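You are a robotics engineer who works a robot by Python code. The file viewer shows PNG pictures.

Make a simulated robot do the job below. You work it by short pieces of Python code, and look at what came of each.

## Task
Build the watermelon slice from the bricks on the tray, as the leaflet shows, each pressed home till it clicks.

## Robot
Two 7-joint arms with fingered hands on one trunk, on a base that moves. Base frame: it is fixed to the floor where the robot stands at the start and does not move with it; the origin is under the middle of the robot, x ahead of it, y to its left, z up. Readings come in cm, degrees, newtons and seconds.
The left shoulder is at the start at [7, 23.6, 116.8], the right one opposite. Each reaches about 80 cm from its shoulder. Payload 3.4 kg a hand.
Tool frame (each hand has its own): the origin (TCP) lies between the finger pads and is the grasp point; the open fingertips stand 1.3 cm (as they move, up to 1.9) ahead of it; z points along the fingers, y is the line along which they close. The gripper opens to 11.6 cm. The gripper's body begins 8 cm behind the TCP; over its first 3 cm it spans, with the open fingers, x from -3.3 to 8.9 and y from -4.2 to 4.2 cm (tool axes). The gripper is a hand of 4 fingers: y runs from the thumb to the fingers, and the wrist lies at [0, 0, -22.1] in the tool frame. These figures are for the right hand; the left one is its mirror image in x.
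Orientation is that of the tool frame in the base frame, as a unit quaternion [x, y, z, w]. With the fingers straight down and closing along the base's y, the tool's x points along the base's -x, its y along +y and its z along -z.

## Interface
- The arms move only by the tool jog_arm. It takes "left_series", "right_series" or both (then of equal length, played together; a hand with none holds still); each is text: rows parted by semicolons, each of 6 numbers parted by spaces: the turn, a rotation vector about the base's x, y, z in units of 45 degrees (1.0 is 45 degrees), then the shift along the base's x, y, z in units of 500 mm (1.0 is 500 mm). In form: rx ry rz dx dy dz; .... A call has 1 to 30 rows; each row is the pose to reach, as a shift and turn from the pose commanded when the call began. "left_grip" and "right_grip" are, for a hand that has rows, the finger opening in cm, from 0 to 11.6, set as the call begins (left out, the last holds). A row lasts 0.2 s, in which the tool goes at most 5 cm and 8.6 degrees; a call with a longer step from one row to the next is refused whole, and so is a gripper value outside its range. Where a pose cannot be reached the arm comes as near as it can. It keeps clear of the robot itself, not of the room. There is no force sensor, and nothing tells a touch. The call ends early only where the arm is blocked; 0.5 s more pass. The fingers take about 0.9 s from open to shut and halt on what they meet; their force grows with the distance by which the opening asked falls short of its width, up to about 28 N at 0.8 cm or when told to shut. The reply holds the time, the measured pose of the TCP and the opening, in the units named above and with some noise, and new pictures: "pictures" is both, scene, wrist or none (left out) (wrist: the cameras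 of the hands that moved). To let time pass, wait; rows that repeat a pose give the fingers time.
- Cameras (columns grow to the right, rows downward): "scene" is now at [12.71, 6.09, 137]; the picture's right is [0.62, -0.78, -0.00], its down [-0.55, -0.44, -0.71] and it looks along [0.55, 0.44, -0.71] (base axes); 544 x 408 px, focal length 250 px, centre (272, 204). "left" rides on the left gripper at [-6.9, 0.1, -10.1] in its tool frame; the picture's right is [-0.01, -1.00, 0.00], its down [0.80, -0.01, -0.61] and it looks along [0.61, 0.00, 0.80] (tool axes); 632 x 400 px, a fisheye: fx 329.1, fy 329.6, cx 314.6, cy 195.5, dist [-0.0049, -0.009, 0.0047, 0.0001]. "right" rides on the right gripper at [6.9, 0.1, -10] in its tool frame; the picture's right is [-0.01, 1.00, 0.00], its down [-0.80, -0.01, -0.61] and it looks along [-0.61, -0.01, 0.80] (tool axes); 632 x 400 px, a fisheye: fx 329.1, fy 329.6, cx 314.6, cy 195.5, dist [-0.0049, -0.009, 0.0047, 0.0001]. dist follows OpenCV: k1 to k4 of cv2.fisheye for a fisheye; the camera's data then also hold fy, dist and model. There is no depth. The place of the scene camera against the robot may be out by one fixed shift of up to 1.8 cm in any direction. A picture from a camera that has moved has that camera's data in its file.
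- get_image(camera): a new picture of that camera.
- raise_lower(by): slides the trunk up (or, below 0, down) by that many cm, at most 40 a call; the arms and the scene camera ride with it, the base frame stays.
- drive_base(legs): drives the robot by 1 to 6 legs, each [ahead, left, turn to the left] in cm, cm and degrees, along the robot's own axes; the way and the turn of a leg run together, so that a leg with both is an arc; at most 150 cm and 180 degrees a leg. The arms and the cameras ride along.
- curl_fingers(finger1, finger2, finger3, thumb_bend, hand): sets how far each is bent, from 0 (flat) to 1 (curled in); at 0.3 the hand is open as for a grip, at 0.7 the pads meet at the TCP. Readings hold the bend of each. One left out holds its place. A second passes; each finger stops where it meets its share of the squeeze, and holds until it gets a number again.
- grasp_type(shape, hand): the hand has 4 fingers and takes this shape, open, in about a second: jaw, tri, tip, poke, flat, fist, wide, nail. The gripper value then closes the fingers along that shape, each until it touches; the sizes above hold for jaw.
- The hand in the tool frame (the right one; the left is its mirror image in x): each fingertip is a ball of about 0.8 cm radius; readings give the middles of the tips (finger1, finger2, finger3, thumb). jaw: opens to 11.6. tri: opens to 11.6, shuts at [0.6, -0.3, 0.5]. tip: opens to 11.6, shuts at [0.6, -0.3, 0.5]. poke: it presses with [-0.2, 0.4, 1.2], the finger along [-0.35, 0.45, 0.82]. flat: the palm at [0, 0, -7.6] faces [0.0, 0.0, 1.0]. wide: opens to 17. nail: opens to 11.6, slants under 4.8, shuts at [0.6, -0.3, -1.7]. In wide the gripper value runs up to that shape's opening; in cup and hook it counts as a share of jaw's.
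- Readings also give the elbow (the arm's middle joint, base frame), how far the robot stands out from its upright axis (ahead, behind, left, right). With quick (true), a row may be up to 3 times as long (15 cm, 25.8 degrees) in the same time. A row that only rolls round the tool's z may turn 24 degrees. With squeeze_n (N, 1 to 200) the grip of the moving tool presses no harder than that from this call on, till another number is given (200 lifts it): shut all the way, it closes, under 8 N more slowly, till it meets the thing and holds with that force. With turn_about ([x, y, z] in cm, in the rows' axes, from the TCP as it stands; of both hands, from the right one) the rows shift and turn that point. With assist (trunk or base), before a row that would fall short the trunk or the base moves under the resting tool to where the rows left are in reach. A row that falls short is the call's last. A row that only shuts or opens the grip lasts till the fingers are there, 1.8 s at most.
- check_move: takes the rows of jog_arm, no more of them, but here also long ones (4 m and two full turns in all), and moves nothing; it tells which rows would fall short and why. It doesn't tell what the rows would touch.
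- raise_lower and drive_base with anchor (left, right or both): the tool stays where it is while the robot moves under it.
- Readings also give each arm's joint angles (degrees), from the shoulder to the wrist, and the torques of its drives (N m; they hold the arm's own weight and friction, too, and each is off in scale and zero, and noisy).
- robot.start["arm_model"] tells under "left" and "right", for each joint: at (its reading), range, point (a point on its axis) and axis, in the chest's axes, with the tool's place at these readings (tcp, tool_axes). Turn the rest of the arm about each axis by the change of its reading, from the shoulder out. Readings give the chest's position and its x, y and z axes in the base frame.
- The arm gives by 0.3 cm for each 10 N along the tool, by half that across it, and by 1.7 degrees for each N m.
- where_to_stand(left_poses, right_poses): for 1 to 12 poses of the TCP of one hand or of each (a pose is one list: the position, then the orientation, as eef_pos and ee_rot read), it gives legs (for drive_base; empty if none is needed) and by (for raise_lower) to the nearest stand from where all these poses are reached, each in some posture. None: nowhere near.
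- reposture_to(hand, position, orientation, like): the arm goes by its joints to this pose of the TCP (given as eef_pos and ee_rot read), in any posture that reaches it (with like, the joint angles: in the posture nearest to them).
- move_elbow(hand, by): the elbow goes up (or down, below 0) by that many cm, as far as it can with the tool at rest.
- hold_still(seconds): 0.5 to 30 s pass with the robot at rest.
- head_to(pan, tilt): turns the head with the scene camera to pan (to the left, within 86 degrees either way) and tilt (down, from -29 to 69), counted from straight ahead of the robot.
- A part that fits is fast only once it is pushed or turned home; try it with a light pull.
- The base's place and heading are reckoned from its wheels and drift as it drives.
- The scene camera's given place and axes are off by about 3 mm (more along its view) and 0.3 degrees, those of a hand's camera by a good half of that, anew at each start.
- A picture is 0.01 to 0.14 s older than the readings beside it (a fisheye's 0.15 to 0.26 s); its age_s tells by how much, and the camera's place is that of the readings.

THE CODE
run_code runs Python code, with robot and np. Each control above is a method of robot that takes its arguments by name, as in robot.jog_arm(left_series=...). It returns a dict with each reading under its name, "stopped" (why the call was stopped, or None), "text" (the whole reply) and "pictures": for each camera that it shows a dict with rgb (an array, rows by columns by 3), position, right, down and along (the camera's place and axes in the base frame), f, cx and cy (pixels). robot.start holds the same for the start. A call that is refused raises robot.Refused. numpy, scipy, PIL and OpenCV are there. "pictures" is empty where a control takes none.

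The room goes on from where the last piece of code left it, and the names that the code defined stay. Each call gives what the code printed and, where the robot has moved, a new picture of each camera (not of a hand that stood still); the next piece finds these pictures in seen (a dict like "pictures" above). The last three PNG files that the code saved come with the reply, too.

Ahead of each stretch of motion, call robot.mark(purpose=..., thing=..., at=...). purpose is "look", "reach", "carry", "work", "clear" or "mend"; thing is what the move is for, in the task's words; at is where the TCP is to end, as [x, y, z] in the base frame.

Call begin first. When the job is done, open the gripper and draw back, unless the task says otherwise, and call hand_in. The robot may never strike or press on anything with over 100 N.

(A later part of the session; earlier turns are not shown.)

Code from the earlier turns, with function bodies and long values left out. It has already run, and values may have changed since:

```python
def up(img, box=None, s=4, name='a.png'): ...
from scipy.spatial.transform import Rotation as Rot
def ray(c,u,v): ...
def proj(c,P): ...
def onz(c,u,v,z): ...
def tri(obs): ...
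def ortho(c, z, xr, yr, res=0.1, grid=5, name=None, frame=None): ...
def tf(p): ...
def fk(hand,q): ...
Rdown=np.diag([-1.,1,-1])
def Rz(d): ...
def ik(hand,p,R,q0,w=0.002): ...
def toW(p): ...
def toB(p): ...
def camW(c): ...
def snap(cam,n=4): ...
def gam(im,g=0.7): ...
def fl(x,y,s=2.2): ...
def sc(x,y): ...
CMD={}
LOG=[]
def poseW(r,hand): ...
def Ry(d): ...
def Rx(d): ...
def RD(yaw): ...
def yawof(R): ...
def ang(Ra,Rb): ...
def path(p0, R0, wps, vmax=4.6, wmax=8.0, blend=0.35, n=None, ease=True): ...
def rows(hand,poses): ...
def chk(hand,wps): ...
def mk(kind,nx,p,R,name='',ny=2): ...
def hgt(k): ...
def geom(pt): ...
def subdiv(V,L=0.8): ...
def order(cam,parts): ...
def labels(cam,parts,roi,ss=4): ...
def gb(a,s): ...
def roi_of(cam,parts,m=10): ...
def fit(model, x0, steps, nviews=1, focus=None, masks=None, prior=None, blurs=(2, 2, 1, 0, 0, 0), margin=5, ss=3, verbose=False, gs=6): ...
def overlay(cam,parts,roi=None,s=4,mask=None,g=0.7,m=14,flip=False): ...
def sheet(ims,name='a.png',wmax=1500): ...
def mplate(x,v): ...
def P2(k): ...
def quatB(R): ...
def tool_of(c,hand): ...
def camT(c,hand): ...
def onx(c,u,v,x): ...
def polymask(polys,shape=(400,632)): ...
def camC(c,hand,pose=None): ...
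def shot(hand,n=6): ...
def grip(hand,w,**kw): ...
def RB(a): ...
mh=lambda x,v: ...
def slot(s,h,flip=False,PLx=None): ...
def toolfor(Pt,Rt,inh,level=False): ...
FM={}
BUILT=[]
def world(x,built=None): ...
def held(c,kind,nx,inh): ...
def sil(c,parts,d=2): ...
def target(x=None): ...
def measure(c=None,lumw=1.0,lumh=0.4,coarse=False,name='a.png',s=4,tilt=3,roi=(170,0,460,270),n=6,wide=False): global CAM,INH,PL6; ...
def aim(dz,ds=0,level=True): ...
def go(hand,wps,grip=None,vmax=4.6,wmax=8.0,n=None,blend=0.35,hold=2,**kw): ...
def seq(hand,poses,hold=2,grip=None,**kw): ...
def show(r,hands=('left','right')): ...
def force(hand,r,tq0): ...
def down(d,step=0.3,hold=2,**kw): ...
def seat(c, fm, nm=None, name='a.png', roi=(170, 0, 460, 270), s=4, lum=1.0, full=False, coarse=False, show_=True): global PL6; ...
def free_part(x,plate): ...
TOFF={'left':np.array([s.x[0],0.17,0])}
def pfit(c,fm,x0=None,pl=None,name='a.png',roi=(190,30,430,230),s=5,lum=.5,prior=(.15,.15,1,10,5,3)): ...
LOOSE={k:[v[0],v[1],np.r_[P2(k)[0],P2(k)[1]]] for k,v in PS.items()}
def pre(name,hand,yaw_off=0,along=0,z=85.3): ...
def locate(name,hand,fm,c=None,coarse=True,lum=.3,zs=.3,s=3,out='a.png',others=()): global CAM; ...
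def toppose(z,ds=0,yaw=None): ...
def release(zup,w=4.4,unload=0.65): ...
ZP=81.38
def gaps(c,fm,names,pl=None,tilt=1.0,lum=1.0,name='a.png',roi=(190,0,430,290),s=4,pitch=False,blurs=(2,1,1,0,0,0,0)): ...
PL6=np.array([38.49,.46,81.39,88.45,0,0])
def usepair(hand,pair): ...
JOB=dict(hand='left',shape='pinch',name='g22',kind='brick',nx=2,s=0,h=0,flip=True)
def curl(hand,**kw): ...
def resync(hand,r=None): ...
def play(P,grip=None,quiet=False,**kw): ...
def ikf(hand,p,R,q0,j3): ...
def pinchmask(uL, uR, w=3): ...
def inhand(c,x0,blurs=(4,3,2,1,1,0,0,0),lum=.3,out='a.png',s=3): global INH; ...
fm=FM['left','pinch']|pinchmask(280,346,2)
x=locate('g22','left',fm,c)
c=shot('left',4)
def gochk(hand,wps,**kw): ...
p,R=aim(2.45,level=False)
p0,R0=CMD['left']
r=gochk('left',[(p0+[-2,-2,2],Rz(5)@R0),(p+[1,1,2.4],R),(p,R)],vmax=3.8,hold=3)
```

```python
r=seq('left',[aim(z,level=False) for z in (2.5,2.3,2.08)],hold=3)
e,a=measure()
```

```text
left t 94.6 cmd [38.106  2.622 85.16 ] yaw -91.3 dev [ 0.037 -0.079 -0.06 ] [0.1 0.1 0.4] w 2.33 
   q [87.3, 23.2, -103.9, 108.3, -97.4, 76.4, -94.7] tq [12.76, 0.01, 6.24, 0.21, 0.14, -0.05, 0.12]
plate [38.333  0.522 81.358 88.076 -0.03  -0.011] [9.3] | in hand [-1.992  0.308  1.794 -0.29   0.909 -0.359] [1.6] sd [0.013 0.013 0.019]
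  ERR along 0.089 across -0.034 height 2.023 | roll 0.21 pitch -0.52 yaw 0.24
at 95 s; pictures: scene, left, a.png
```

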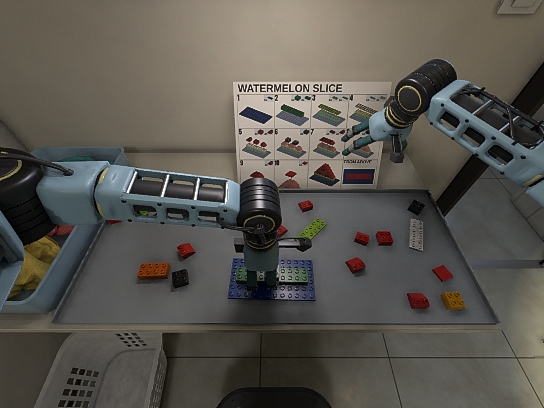

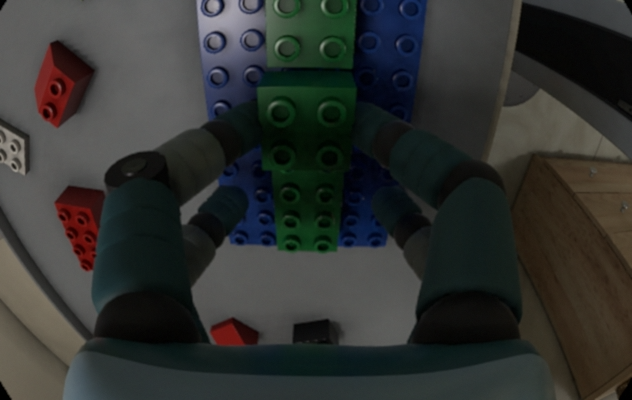

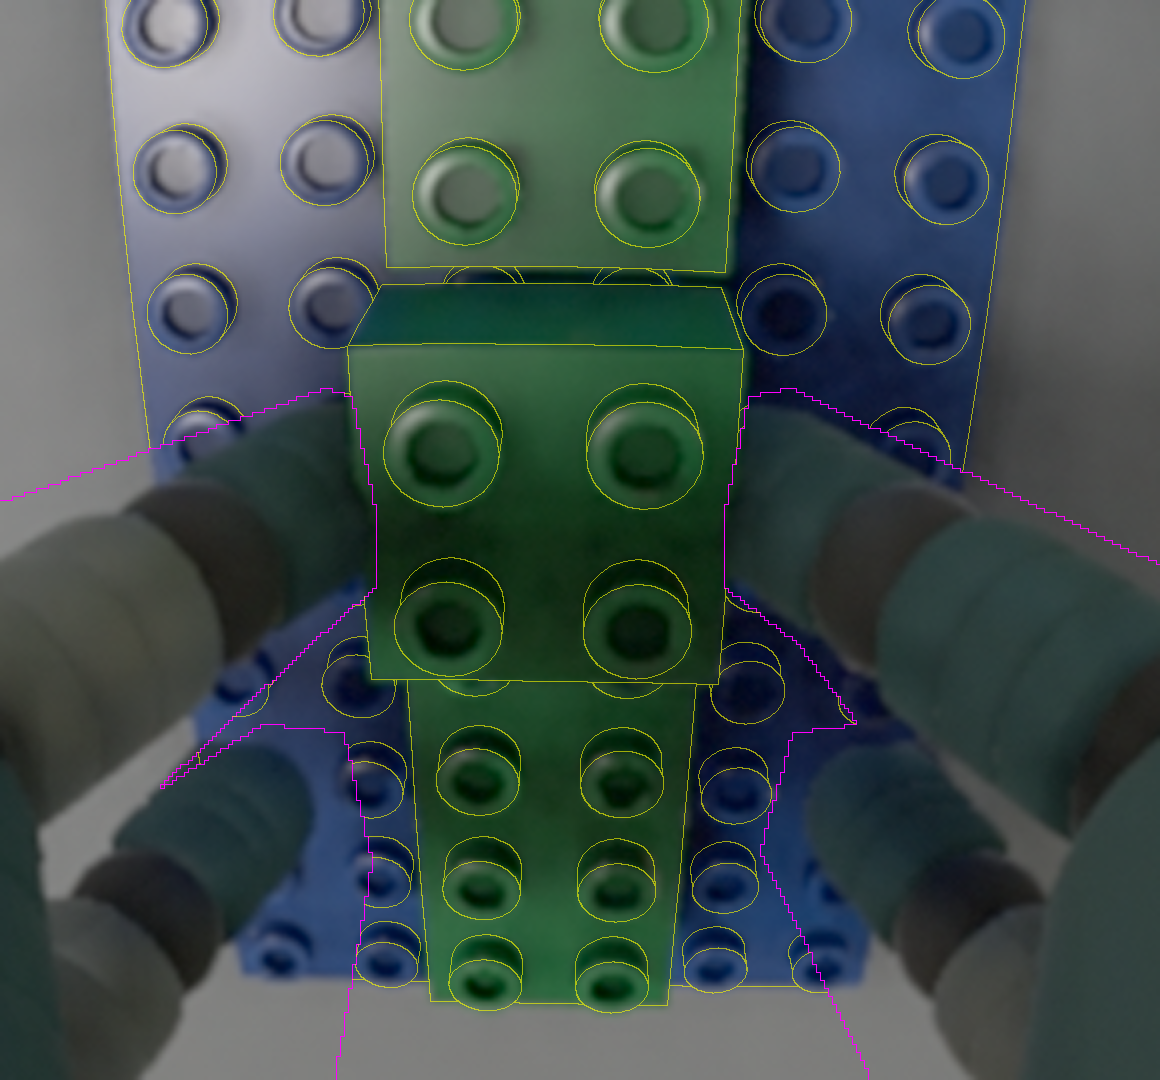

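```python
TQ0=np.array(LOG[-1]['left_joint torques'])
robot.mark(purpose="work",thing="green 2x2 brick",at=toB(aim(0)[0]).tolist())
r=seq('left',[aim(z,level=False) for z in (2.03,2.0,1.85,1.7,1.55)],hold=2); print(force('left',r,TQ0))
e,a=measure()
```

```text
left t 96.1 cmd [38.071  2.551 84.667] yaw -91.6 dev [ 0.042  0.033 -0.107] [0.2 0.3 0.1] w 2.33 
   q [86.8, 23.3, -104.1, 108.3, -97.9, 75.6, -95.2] tq [11.66, 0.12, 5.8, 0.27, -0.04, -0.22, 0.1]
(array([-0.095,  0.636,  2.791]), np.float64(2.427613010222699))
plate [38.413  0.498 81.27  88.374 -0.031 -0.023] [9.6] | in hand [-1.973  0.31   1.816 -0.22   1.082 -0.336] [1.6] sd [0.013 0.012 0.017]
  ERR along 0.039 across 0.077 height 1.615 | roll -0.06 pitch -0.17 yaw -0.27
at 96 s; pictures: scene, left, a.png
```

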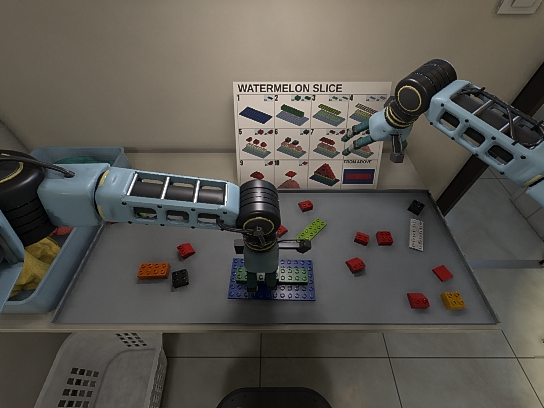

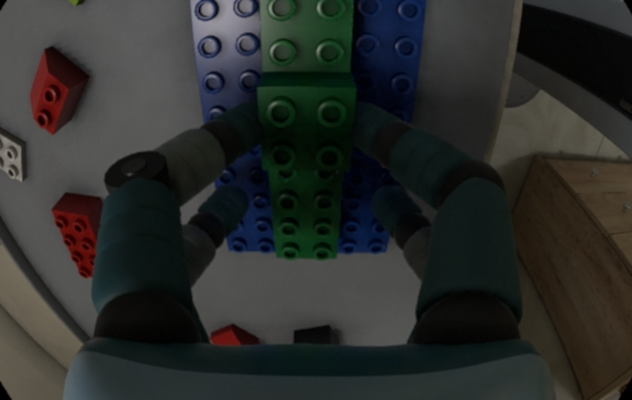

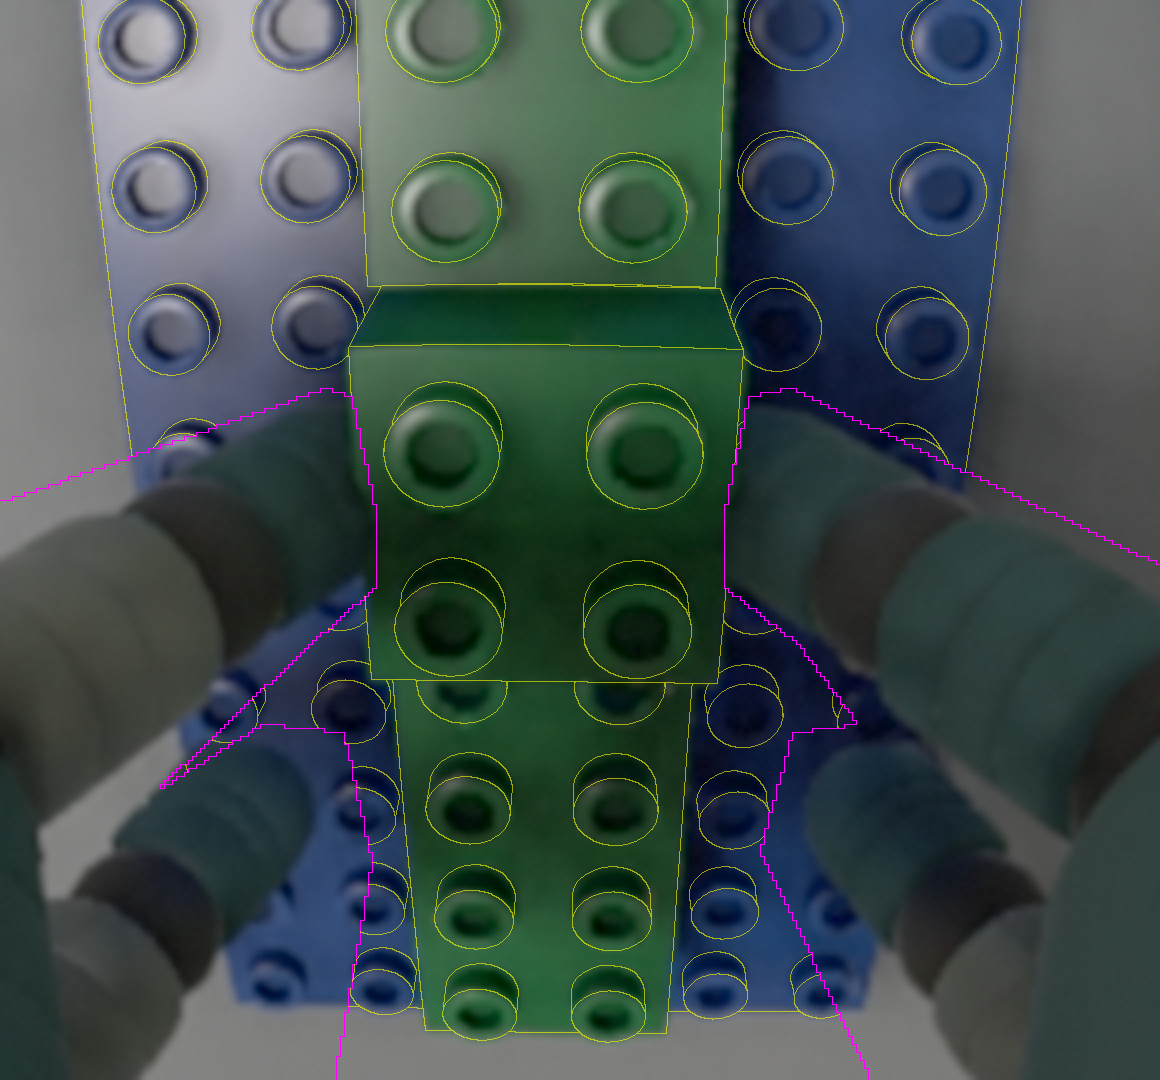

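```python
PL6[0]-=0.02; PL6[1]+=0.01
r=seq('left',[aim(z,level=False) for z in (1.3,.9,.6,.35,.1,-.2,-.5)],hold=2); print(force('left',r,TQ0),r['left_fingertips'])
PL6[2]-=.3
e,a=measure(coarse=True)
```

```text
left t 98.2 cmd [38.121  2.523 82.546] yaw -91.3 dev [-0.058  0.066  0.604] [0.3 0.4 0. ] w 2.33 
   q [85.1, 22.9, -105.3, 106.8, -99.4, 74.1, -95.7] tq [7.49, -0.24, 1.07, -0.89, -0.39, -0.32, 0.24]
(array([-1.666,  2.189, 18.936]), np.float64(16.723435019403357)) [[-1.89, 2.0, 0.49], [1.86, 3.37, 0.48], [1.94, -3.51, 0.4], [-1.77, -1.77, 0.46]]
plate [38.463  0.46  80.757 88.494 -0.042 -0.038] [9.9] | in hand [-1.917  0.381  1.502  1.653  7.418 -0.32 ] [2.4] sd [0.027 0.034 0.04 ]
  ERR along 0.108 across 0.002 height 0.327 | roll -1.84 pitch -6.35 yaw -0.08
at 98 s; pictures: scene, left, a.png
```

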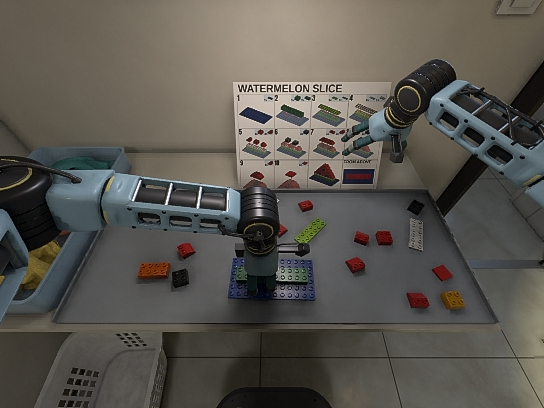

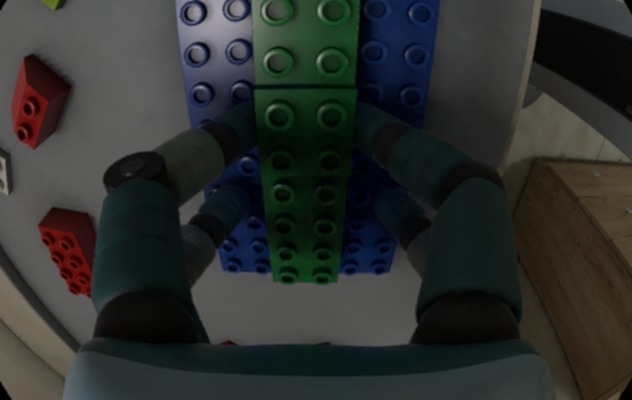

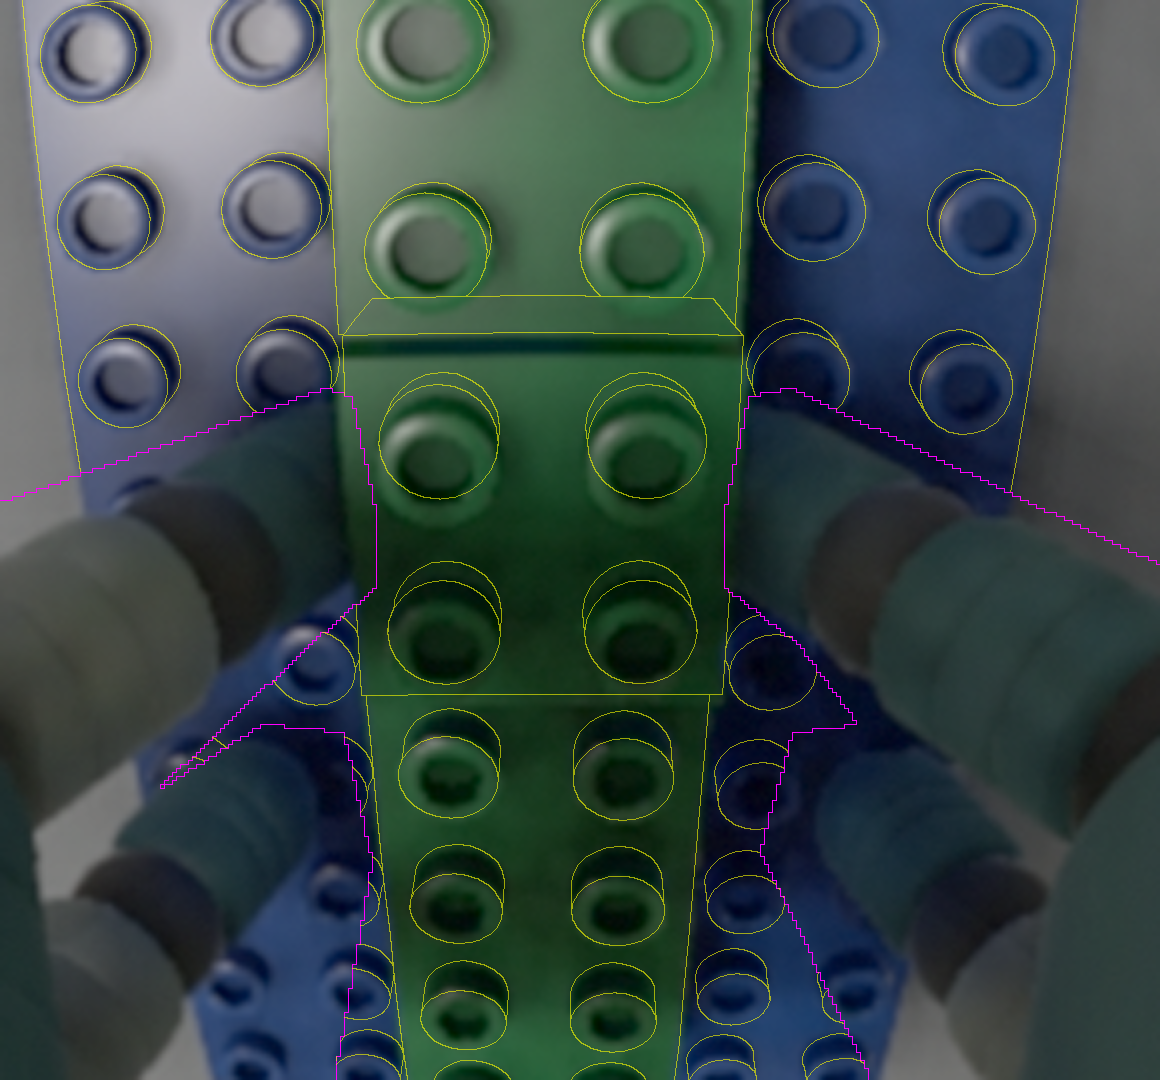

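```python
BUILT.append(('g22','brick',2,0,0,True))
def held(c,kind,nx,inh):
    p,R=c['tool']; d=mk(kind,nx,p+R@inh[:3],R@RB(inh[3:6]))
    inslot=d['p'][2]<PL6[2]+JOB['h']+hgt(kind)-0.05
    return dict(d,lay=1+JOB['h'] if inslot else 99)
x=gaps(CAM,FM['left','pinch'],['g22'],PL6,roi=(190,0,430,270))
```

```text
plate [38.467  0.446 80.796 88.369 -0.411 -0.773] gaps {'g22': 0.361} +- [0.013] roll,pitch [] [9.2]
at 98 s; pictures: a.png
```

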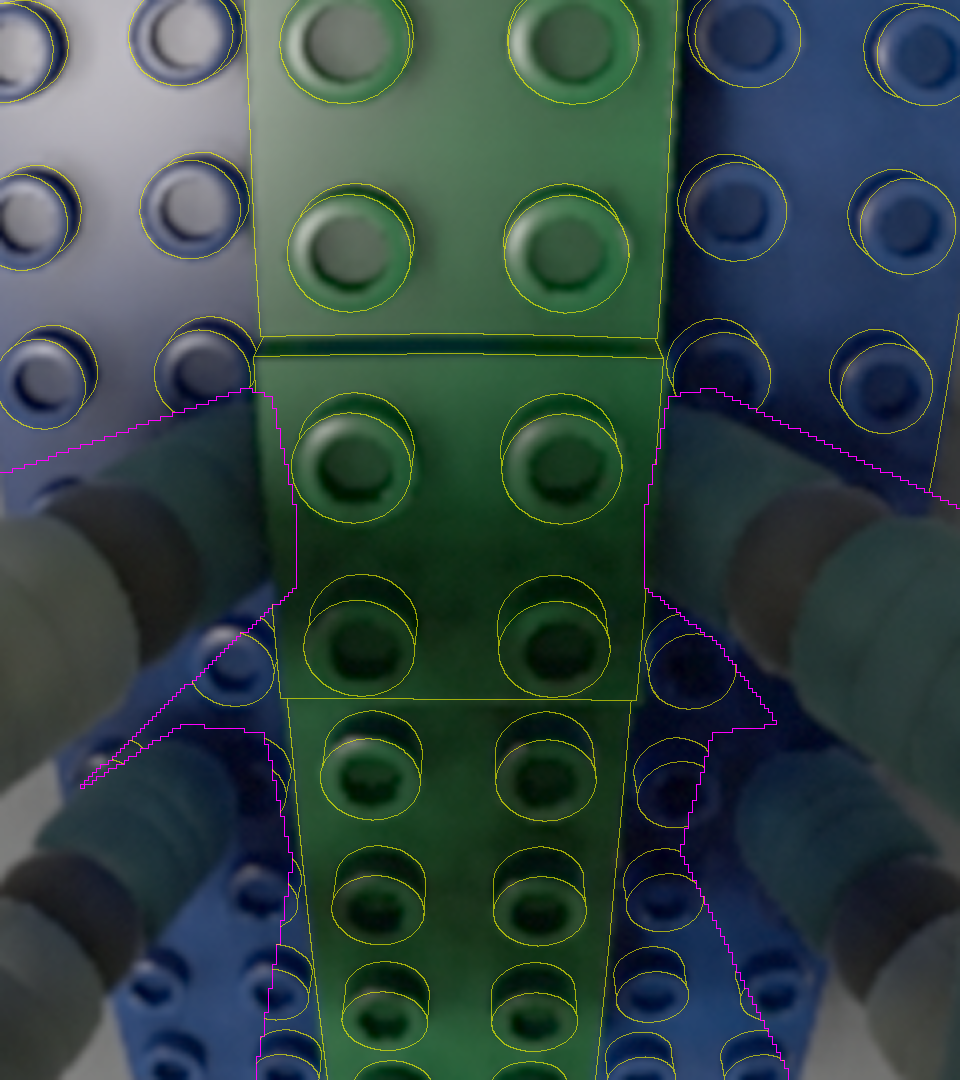

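```python
def toppose(z,ds=0,tilt=0):
    # z: TCP height as if the hand were level; tilt lowers the pair nearer the camera
    hand=JOB['hand']; Pt,Rt=target(); yw=yawof(Rt@Rdown)
    while yw-yawof(CMD[hand][1])>90: yw-=180
    while yw-yawof(CMD[hand][1])<-90: yw+=180
    R=RD(yw)@Ry(tilt*(1 if hand=='left' else -1)); c=Pt+world(PL6)[0]['R'][:,0]*ds; c[2]=z-.5
    return c-R@(TOFF[hand]+[0,0,.5]),R
def release(zup,w=4.4,unload=0.65,ds=0,tilt=0):
    hand=JOB['hand']; p,R=CMD[hand]
    return seq(hand,[(p+[0,0,unload*.7],R),(p+[0,0,unload],R),(p+[0,0,unload],R)]+path(p+[0,0,unload],R,[(p+[0,0,unload+.9],R),toppose(zup,ds,tilt)],vmax=1.5,blend=.15),hold=0,grip=w,quiet=True)
def toppress(ztop,over=1.4,ds=0,tilt=0,w=0.6,rel=True,hold=2):
    # ztop: height of the top of the studs when the part is home
    hand=JOB['hand']; zc=ztop+1.2
    if rel: release(zc+.95,ds=ds,tilt=tilt)
    tq=np.array(LOG[-1][hand+'_joint torques'])
    zs=[zc+.95,zc+.9,zc+.75,zc+.4]+list(np.linspace(zc,zc-over,int(np.ceil(over/.37))+1))
    r=seq(hand,[toppose(z,ds,tilt) for z in zs],grip=w,hold=hold); print('   force',force(hand,r,tq),r[hand+'_fingertips']); return r
PL6=np.array([38.43,.48,ZP,88.35,0,0])
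p,R=toppose(85,tilt=4); print([(p+R@np.array([x,0,.5])) for x in (-1.9,1.9)])
```

```text
[array([38.264,  0.634, 84.51 ]), array([38.374,  4.424, 84.776])]
at 98 s; pictures: none, as the robot has not moved
```

```python
r=toppress(ZP+2.37,over=1.2,tilt=4)
c=shot('left')
x=gaps(c,FM['left','jawpress'],['g22'],np.r_[PL6[:2],80.4,PL6[3]],roi=(190,0,430,270),blurs=(4,3,2,1,1,0,0))
```

```text
left t 103.7 cmd [38.318  2.494 83.892] yaw -91.7 dev [ 0.273 -0.127  0.808] [-0.3 -0.3  0.4] w 0.72 
   q [87.3, 19.2, -104.5, 104.5, -97.2, 79.4, -94.7] tq [3.9, -1.67, -1.58, 0.78, 0.84, -0.69, -0.05]
   force (array([ 3.303,  1.012, 24.667]), np.float64(26.314421924656386)) [[-1.91, 0.52, 0.11], [1.9, 0.35, 0.19], [1.89, -0.49, 0.24], [-1.78, -0.49, 0.13]]
plate [38.132  0.625 80.456 88.283 -0.092 -0.014] gaps {'g22': -0.585} +- [0.041] roll,pitch [] [7.8]
at 104 s; pictures: scene, left, a.png
```

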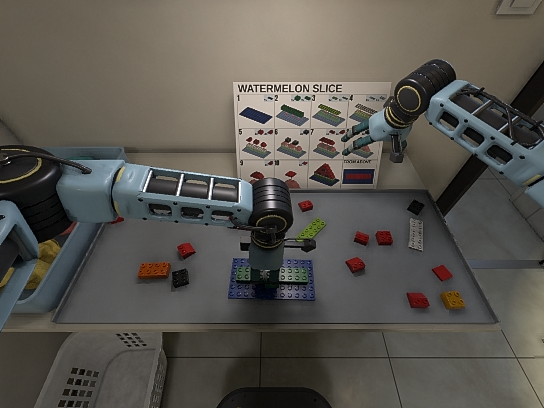

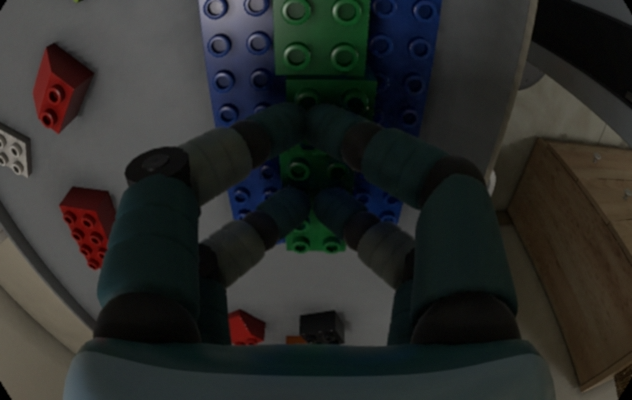

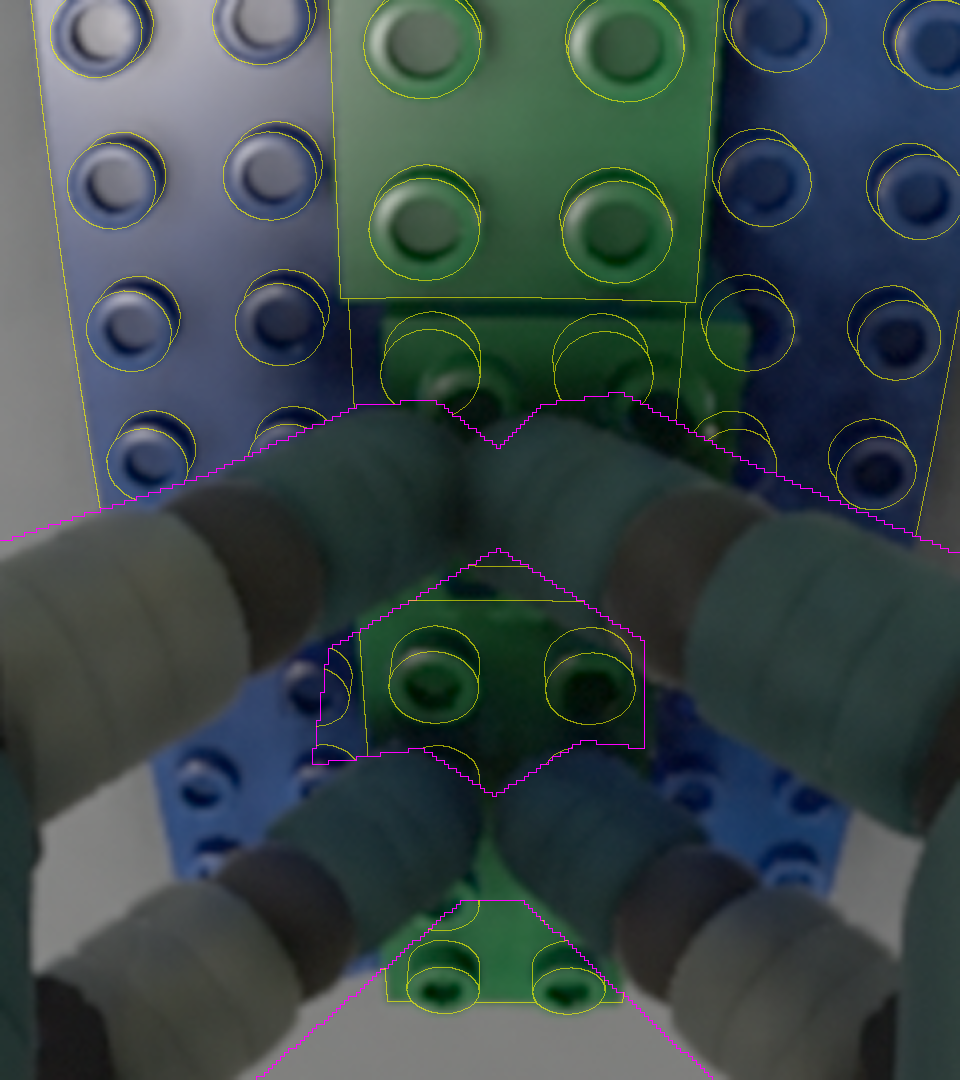

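```python
up(gam(c['f32'],.5),(200,20,430,260),5,'b.png')
p,R=CMD['left']
robot.mark(purpose="mend",thing="green 2x2 brick",at=toB(p+[0,0,2.6]).tolist())
r=seq('left',[(p+[0,0,z],R) for z in (.7,1.5,2.3)],hold=0,quiet=True)
r=seq('left',[(p+[0,0,2.6],R)],hold=3,grip=4.4)
c=shot('left'); up(gam(c['f32'],.55),(200,0,430,240),5,'a.png')
```

```text
left t 105.7 cmd [38.318  2.494 86.492] yaw -91.7 dev [ 0.117 -0.091 -0.092] [0.  0.  0.1] w 4.23 
   q [89.0, 19.7, -103.0, 106.1, -95.2, 81.4, -94.5] tq [11.82, 0.01, 5.77, -0.07, -0.03, -0.15, 0.14]
at 106 s; pictures: scene, left, b.png, a.png
```

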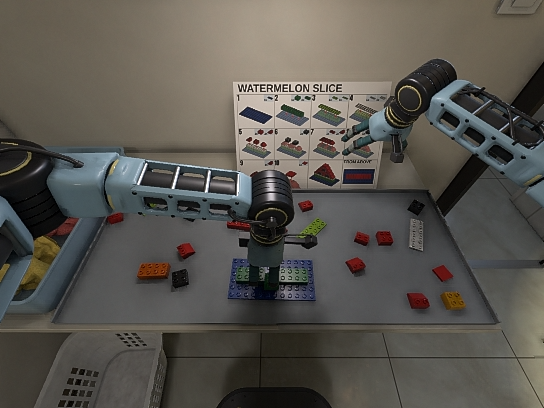

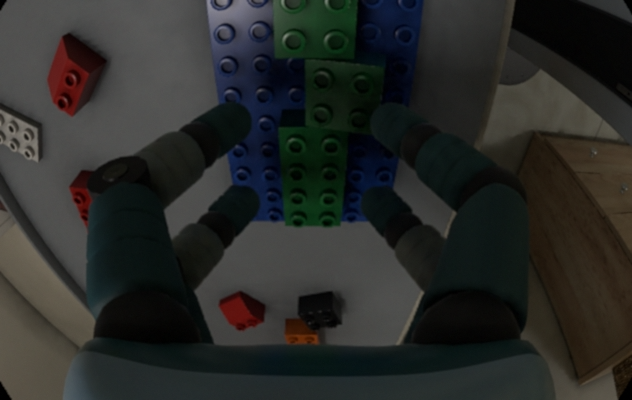

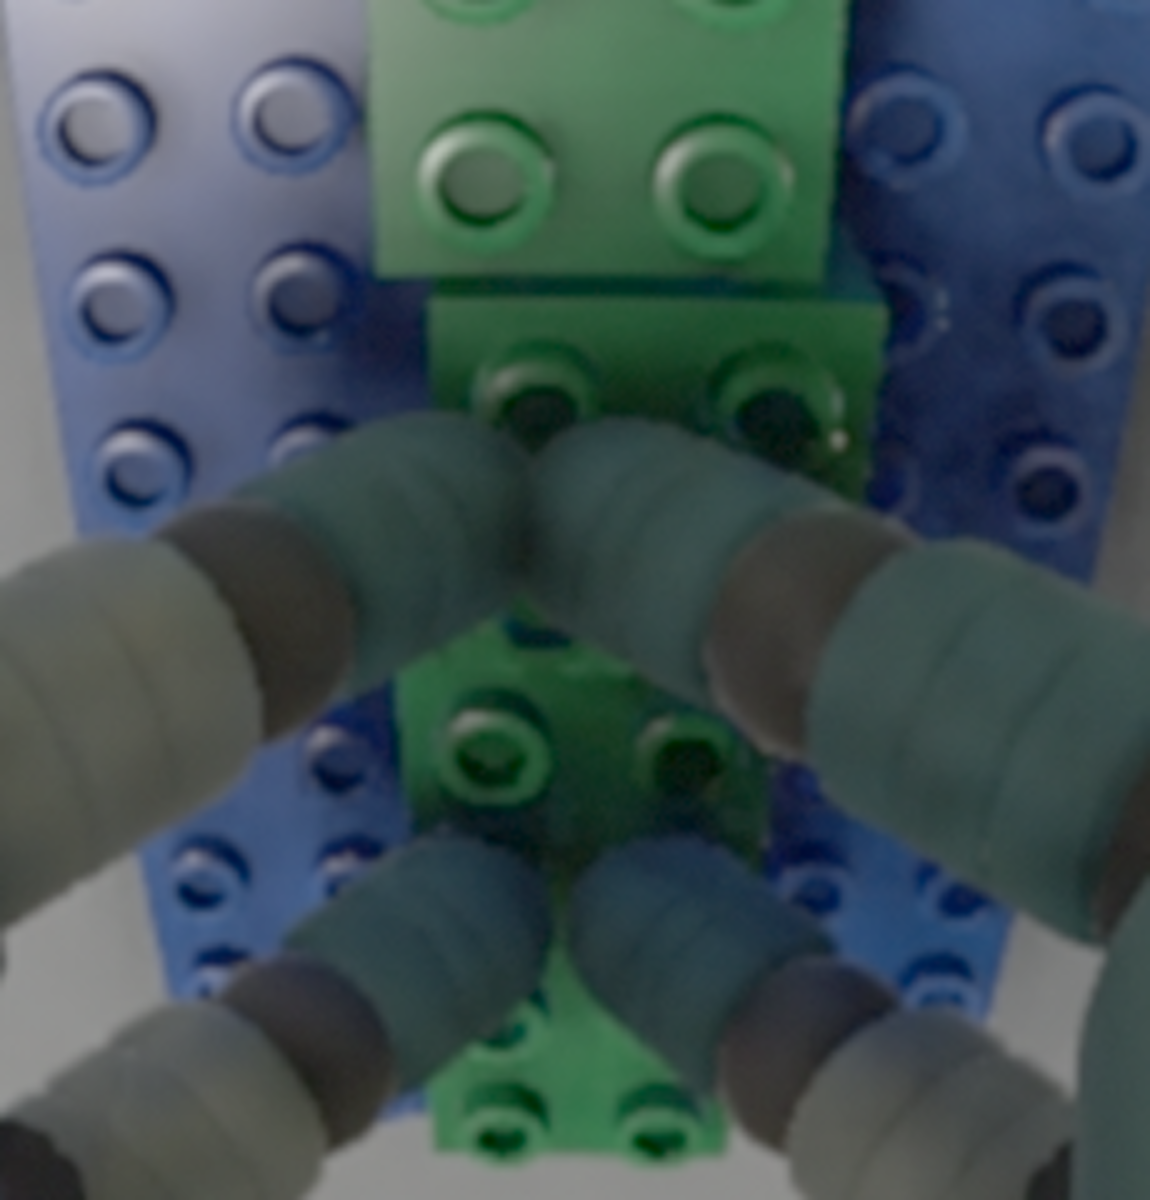

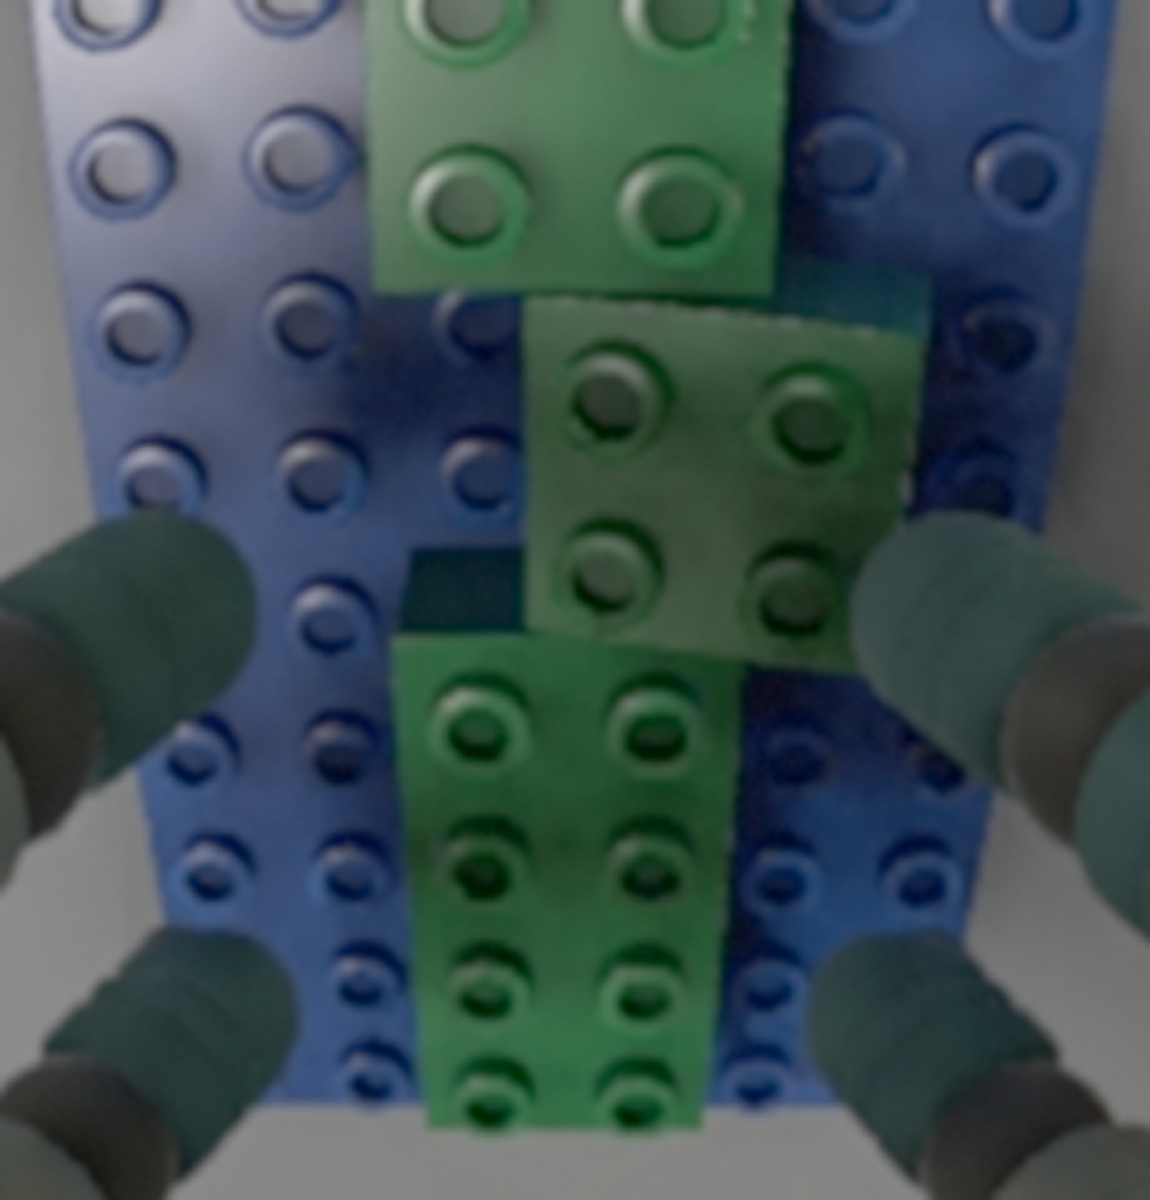

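```python
C17=c
BUILT[:]=[b for b in BUILT if b[0]!='g22']
x,pl=pfit(c,FM['left','jawopen'],x0=[0,1.5,.3,8,0,0],pl=np.array([38.3,.55,81.4,88.3]),prior=(.3,1,1,15,8,5),roi=(200,0,430,240))
print(LOG[-1]['left_fingertips'])
```

```text
plate [38.333  0.531 81.303 88.348] part: along -0.01 across 1.65 gap 0.48 roll 14.2 pitch -0.6 yaw 0.0 sd [0.04  0.454 0.479] [2.1]
[[-1.88, 2.94, 0.55], [1.91, 2.97, 0.58], [1.83, -3.05, 0.48], [-1.74, -3.0, 0.46]]
at 106 s; pictures: a.png
```

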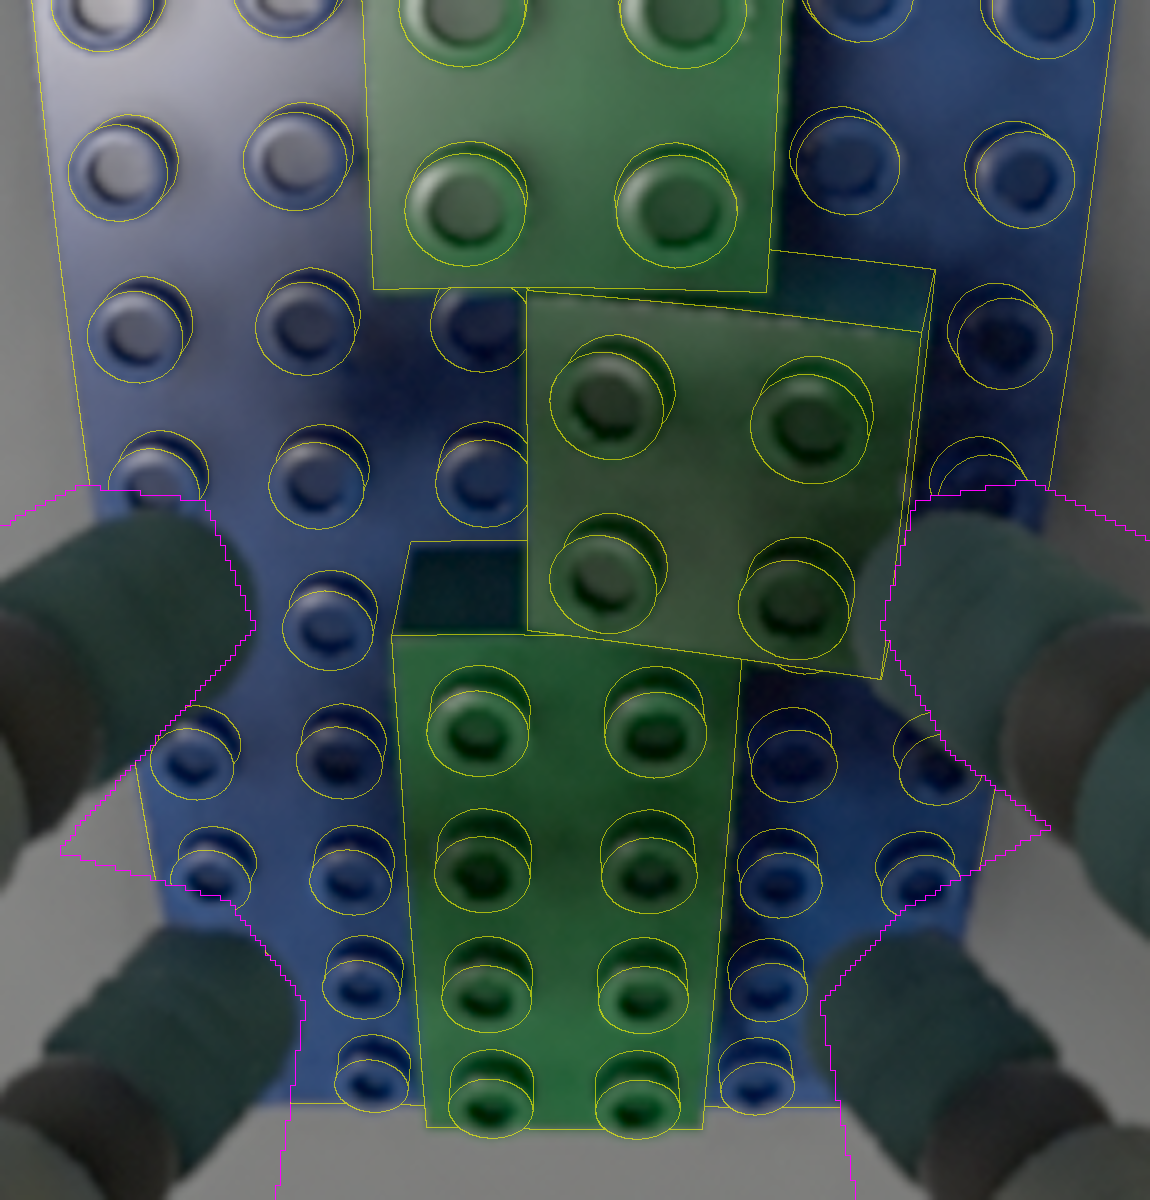

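```python
PL6=np.r_[pl[:4],0,0]; PL6[2]=81.35; Rw=world(PL6)[0]['R']
PIN=np.array([-2.0,0.2,0.5])
def pinchpose(across,z,roll,tilt,along=0):
    R=Rot.from_rotvec(Rw[:,0]*np.radians(roll)).as_matrix()@RD(PL6[3]-180)@Ry(tilt); C=PL6[:3]+Rw@[along,across,z]; return C-R@PIN,R
a=pinchpose(1.29,1.93,10,28); b=pinchpose(1.0,4.7,10,28)
print(a[0],[a[0]+a[1]@np.array([x,y,.5]) for x in (-1.9,1.9) for y in (-2.9,3.2)],a[0]+a[1]@[-8.9,0,-8])
robot.mark(purpose="mend",thing="green 2x2 brick",at=toB(a[0]).tolist())
print(robot.check_move(left_series=rows('left',path(*CMD['left'],[b,a])))['text'])
r=gochk('left',[b],hold=2)
c=shot('left')
x,pl=pfit(c,FM['left','jawopen'],x0=x,pl=PL6,prior=(.3,1,1,15,8,5),roi=(200,0,430,260),s=4)
```

```text
[37.13   2.097 84.674] [array([34.003,  0.744, 83.865]), array([40.007,  0.571, 82.805]), array([34.409,  4.089, 85.621]), array([40.414,  3.915, 84.562])] [37.296 -9.527 87.516]
every row is in reach
left fingertips at the last pose, as now bent (base frame): [[54.0, 45.2, 82.8], [53.5, 48.6, 84.6], [47.8, 47.0, 85.6], [48.4, 43.8, 83.9]]
left t 107.4 cmd [37.42   2.089 87.444] yaw -96.9 dev [0.057 0.082 0.106] [0.1 0.1 0.1] w 4.23 
   q [89.0, -1.4, -106.4, 82.3, -83.7, 102.8, -100.5] tq [13.23, -1.02, 5.66, -0.62, 0.11, 0.28, 0.16]
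plate [38.292  0.577 81.196 88.263] part: along -0.01 across 1.61 gap 0.40 roll 13.1 pitch -0.5 yaw -0.3 sd [0.018 0.265 0.22 ] [2.2]
at 107 s; pictures: scene, left, a.png
```

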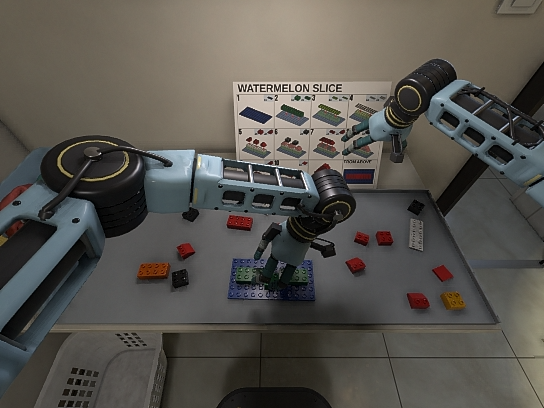

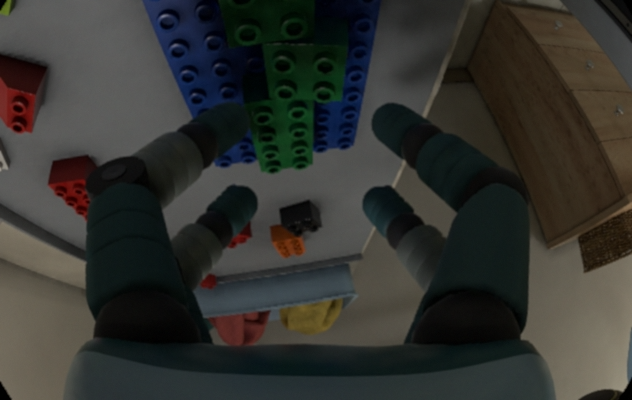

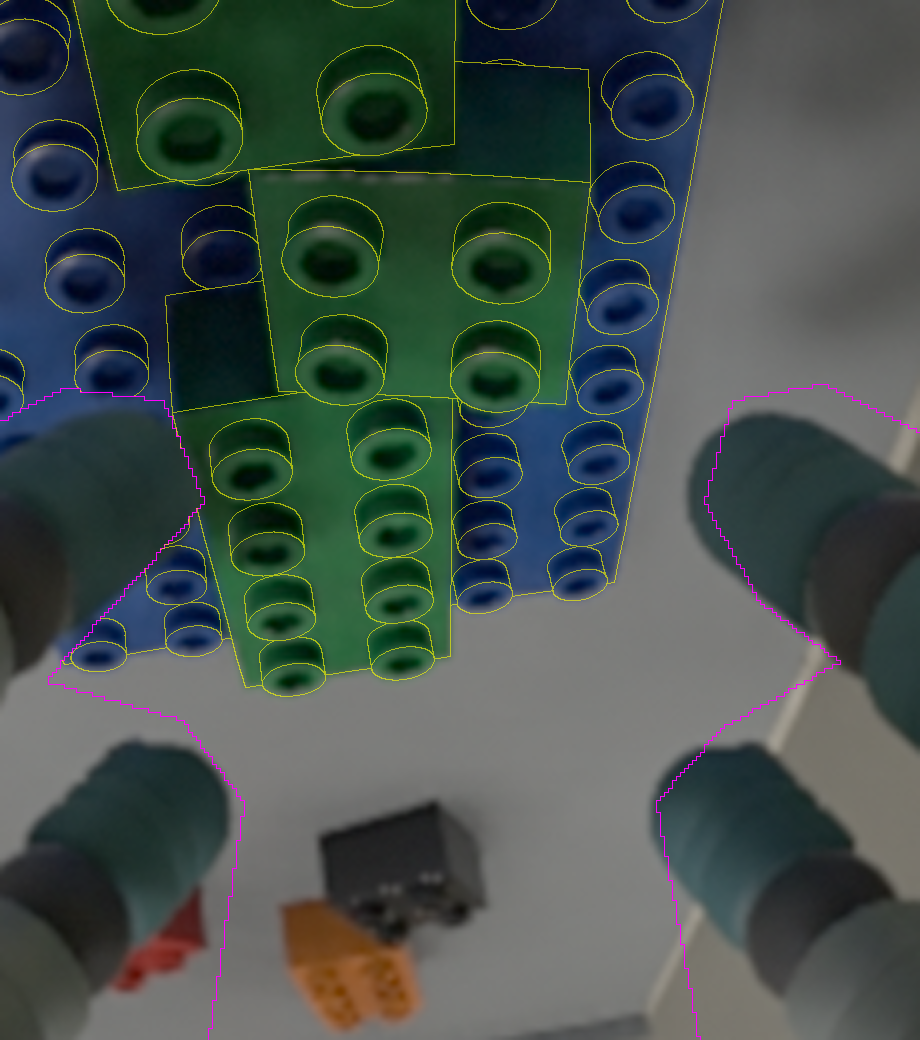

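```python
PL6=np.array([38.3,.56,81.27,88.3,0,0]); Rw=world(PL6)[0]['R']
a=pinchpose(1.28,1.92,10,28)
r=go('left',[a],vmax=1.0,hold=0)
r=grip('left',0); print(r['left_fingertips'])
c=shot('left')
x,pl=pfit(c,FM['left','pinch']|FM['left','jaw3']*(np.arange(400)[:,None]>178).astype(np.uint8),x0=x,pl=PL6,prior=(.3,1,1,15,8,5),roi=(200,0,430,260),s=4)
```

```text
left t 108.5 cmd [37.109  2.127 84.584] yaw -97.0 dev [ 0.045  0.078 -0.094] [0.  0.  0.1] w 4.23 
   q [86.1, -2.2, -108.7, 80.8, -85.9, 100.2, -100.6] tq [12.28, -0.36, 5.15, -0.45, 0.05, 0.23, 0.15]
left t 110.0 cmd [37.109  2.127 84.584] yaw -97.0 dev [ 0.102 -0.043  0.136] [-0.1  0.   0.3] w 1.55 
   q [86.2, -2.2, -108.6, 80.9, -85.8, 100.1, -100.6] tq [11.66, 0.5, 3.85, -0.73, -0.22, 0.27, 0.16]
[[-1.8, 2.1, 0.52], [1.93, 1.38, 0.46], [1.88, -1.0, 0.55], [-1.75, -1.9, 0.45]]
plate [38.348  0.602 81.14  88.282] part: along 0.07 across 1.64 gap 0.22 roll 7.9 pitch 0.6 yaw -0.1 sd [0.021 0.317 0.253] [2.0]
at 110 s; pictures: scene, left, a.png
```

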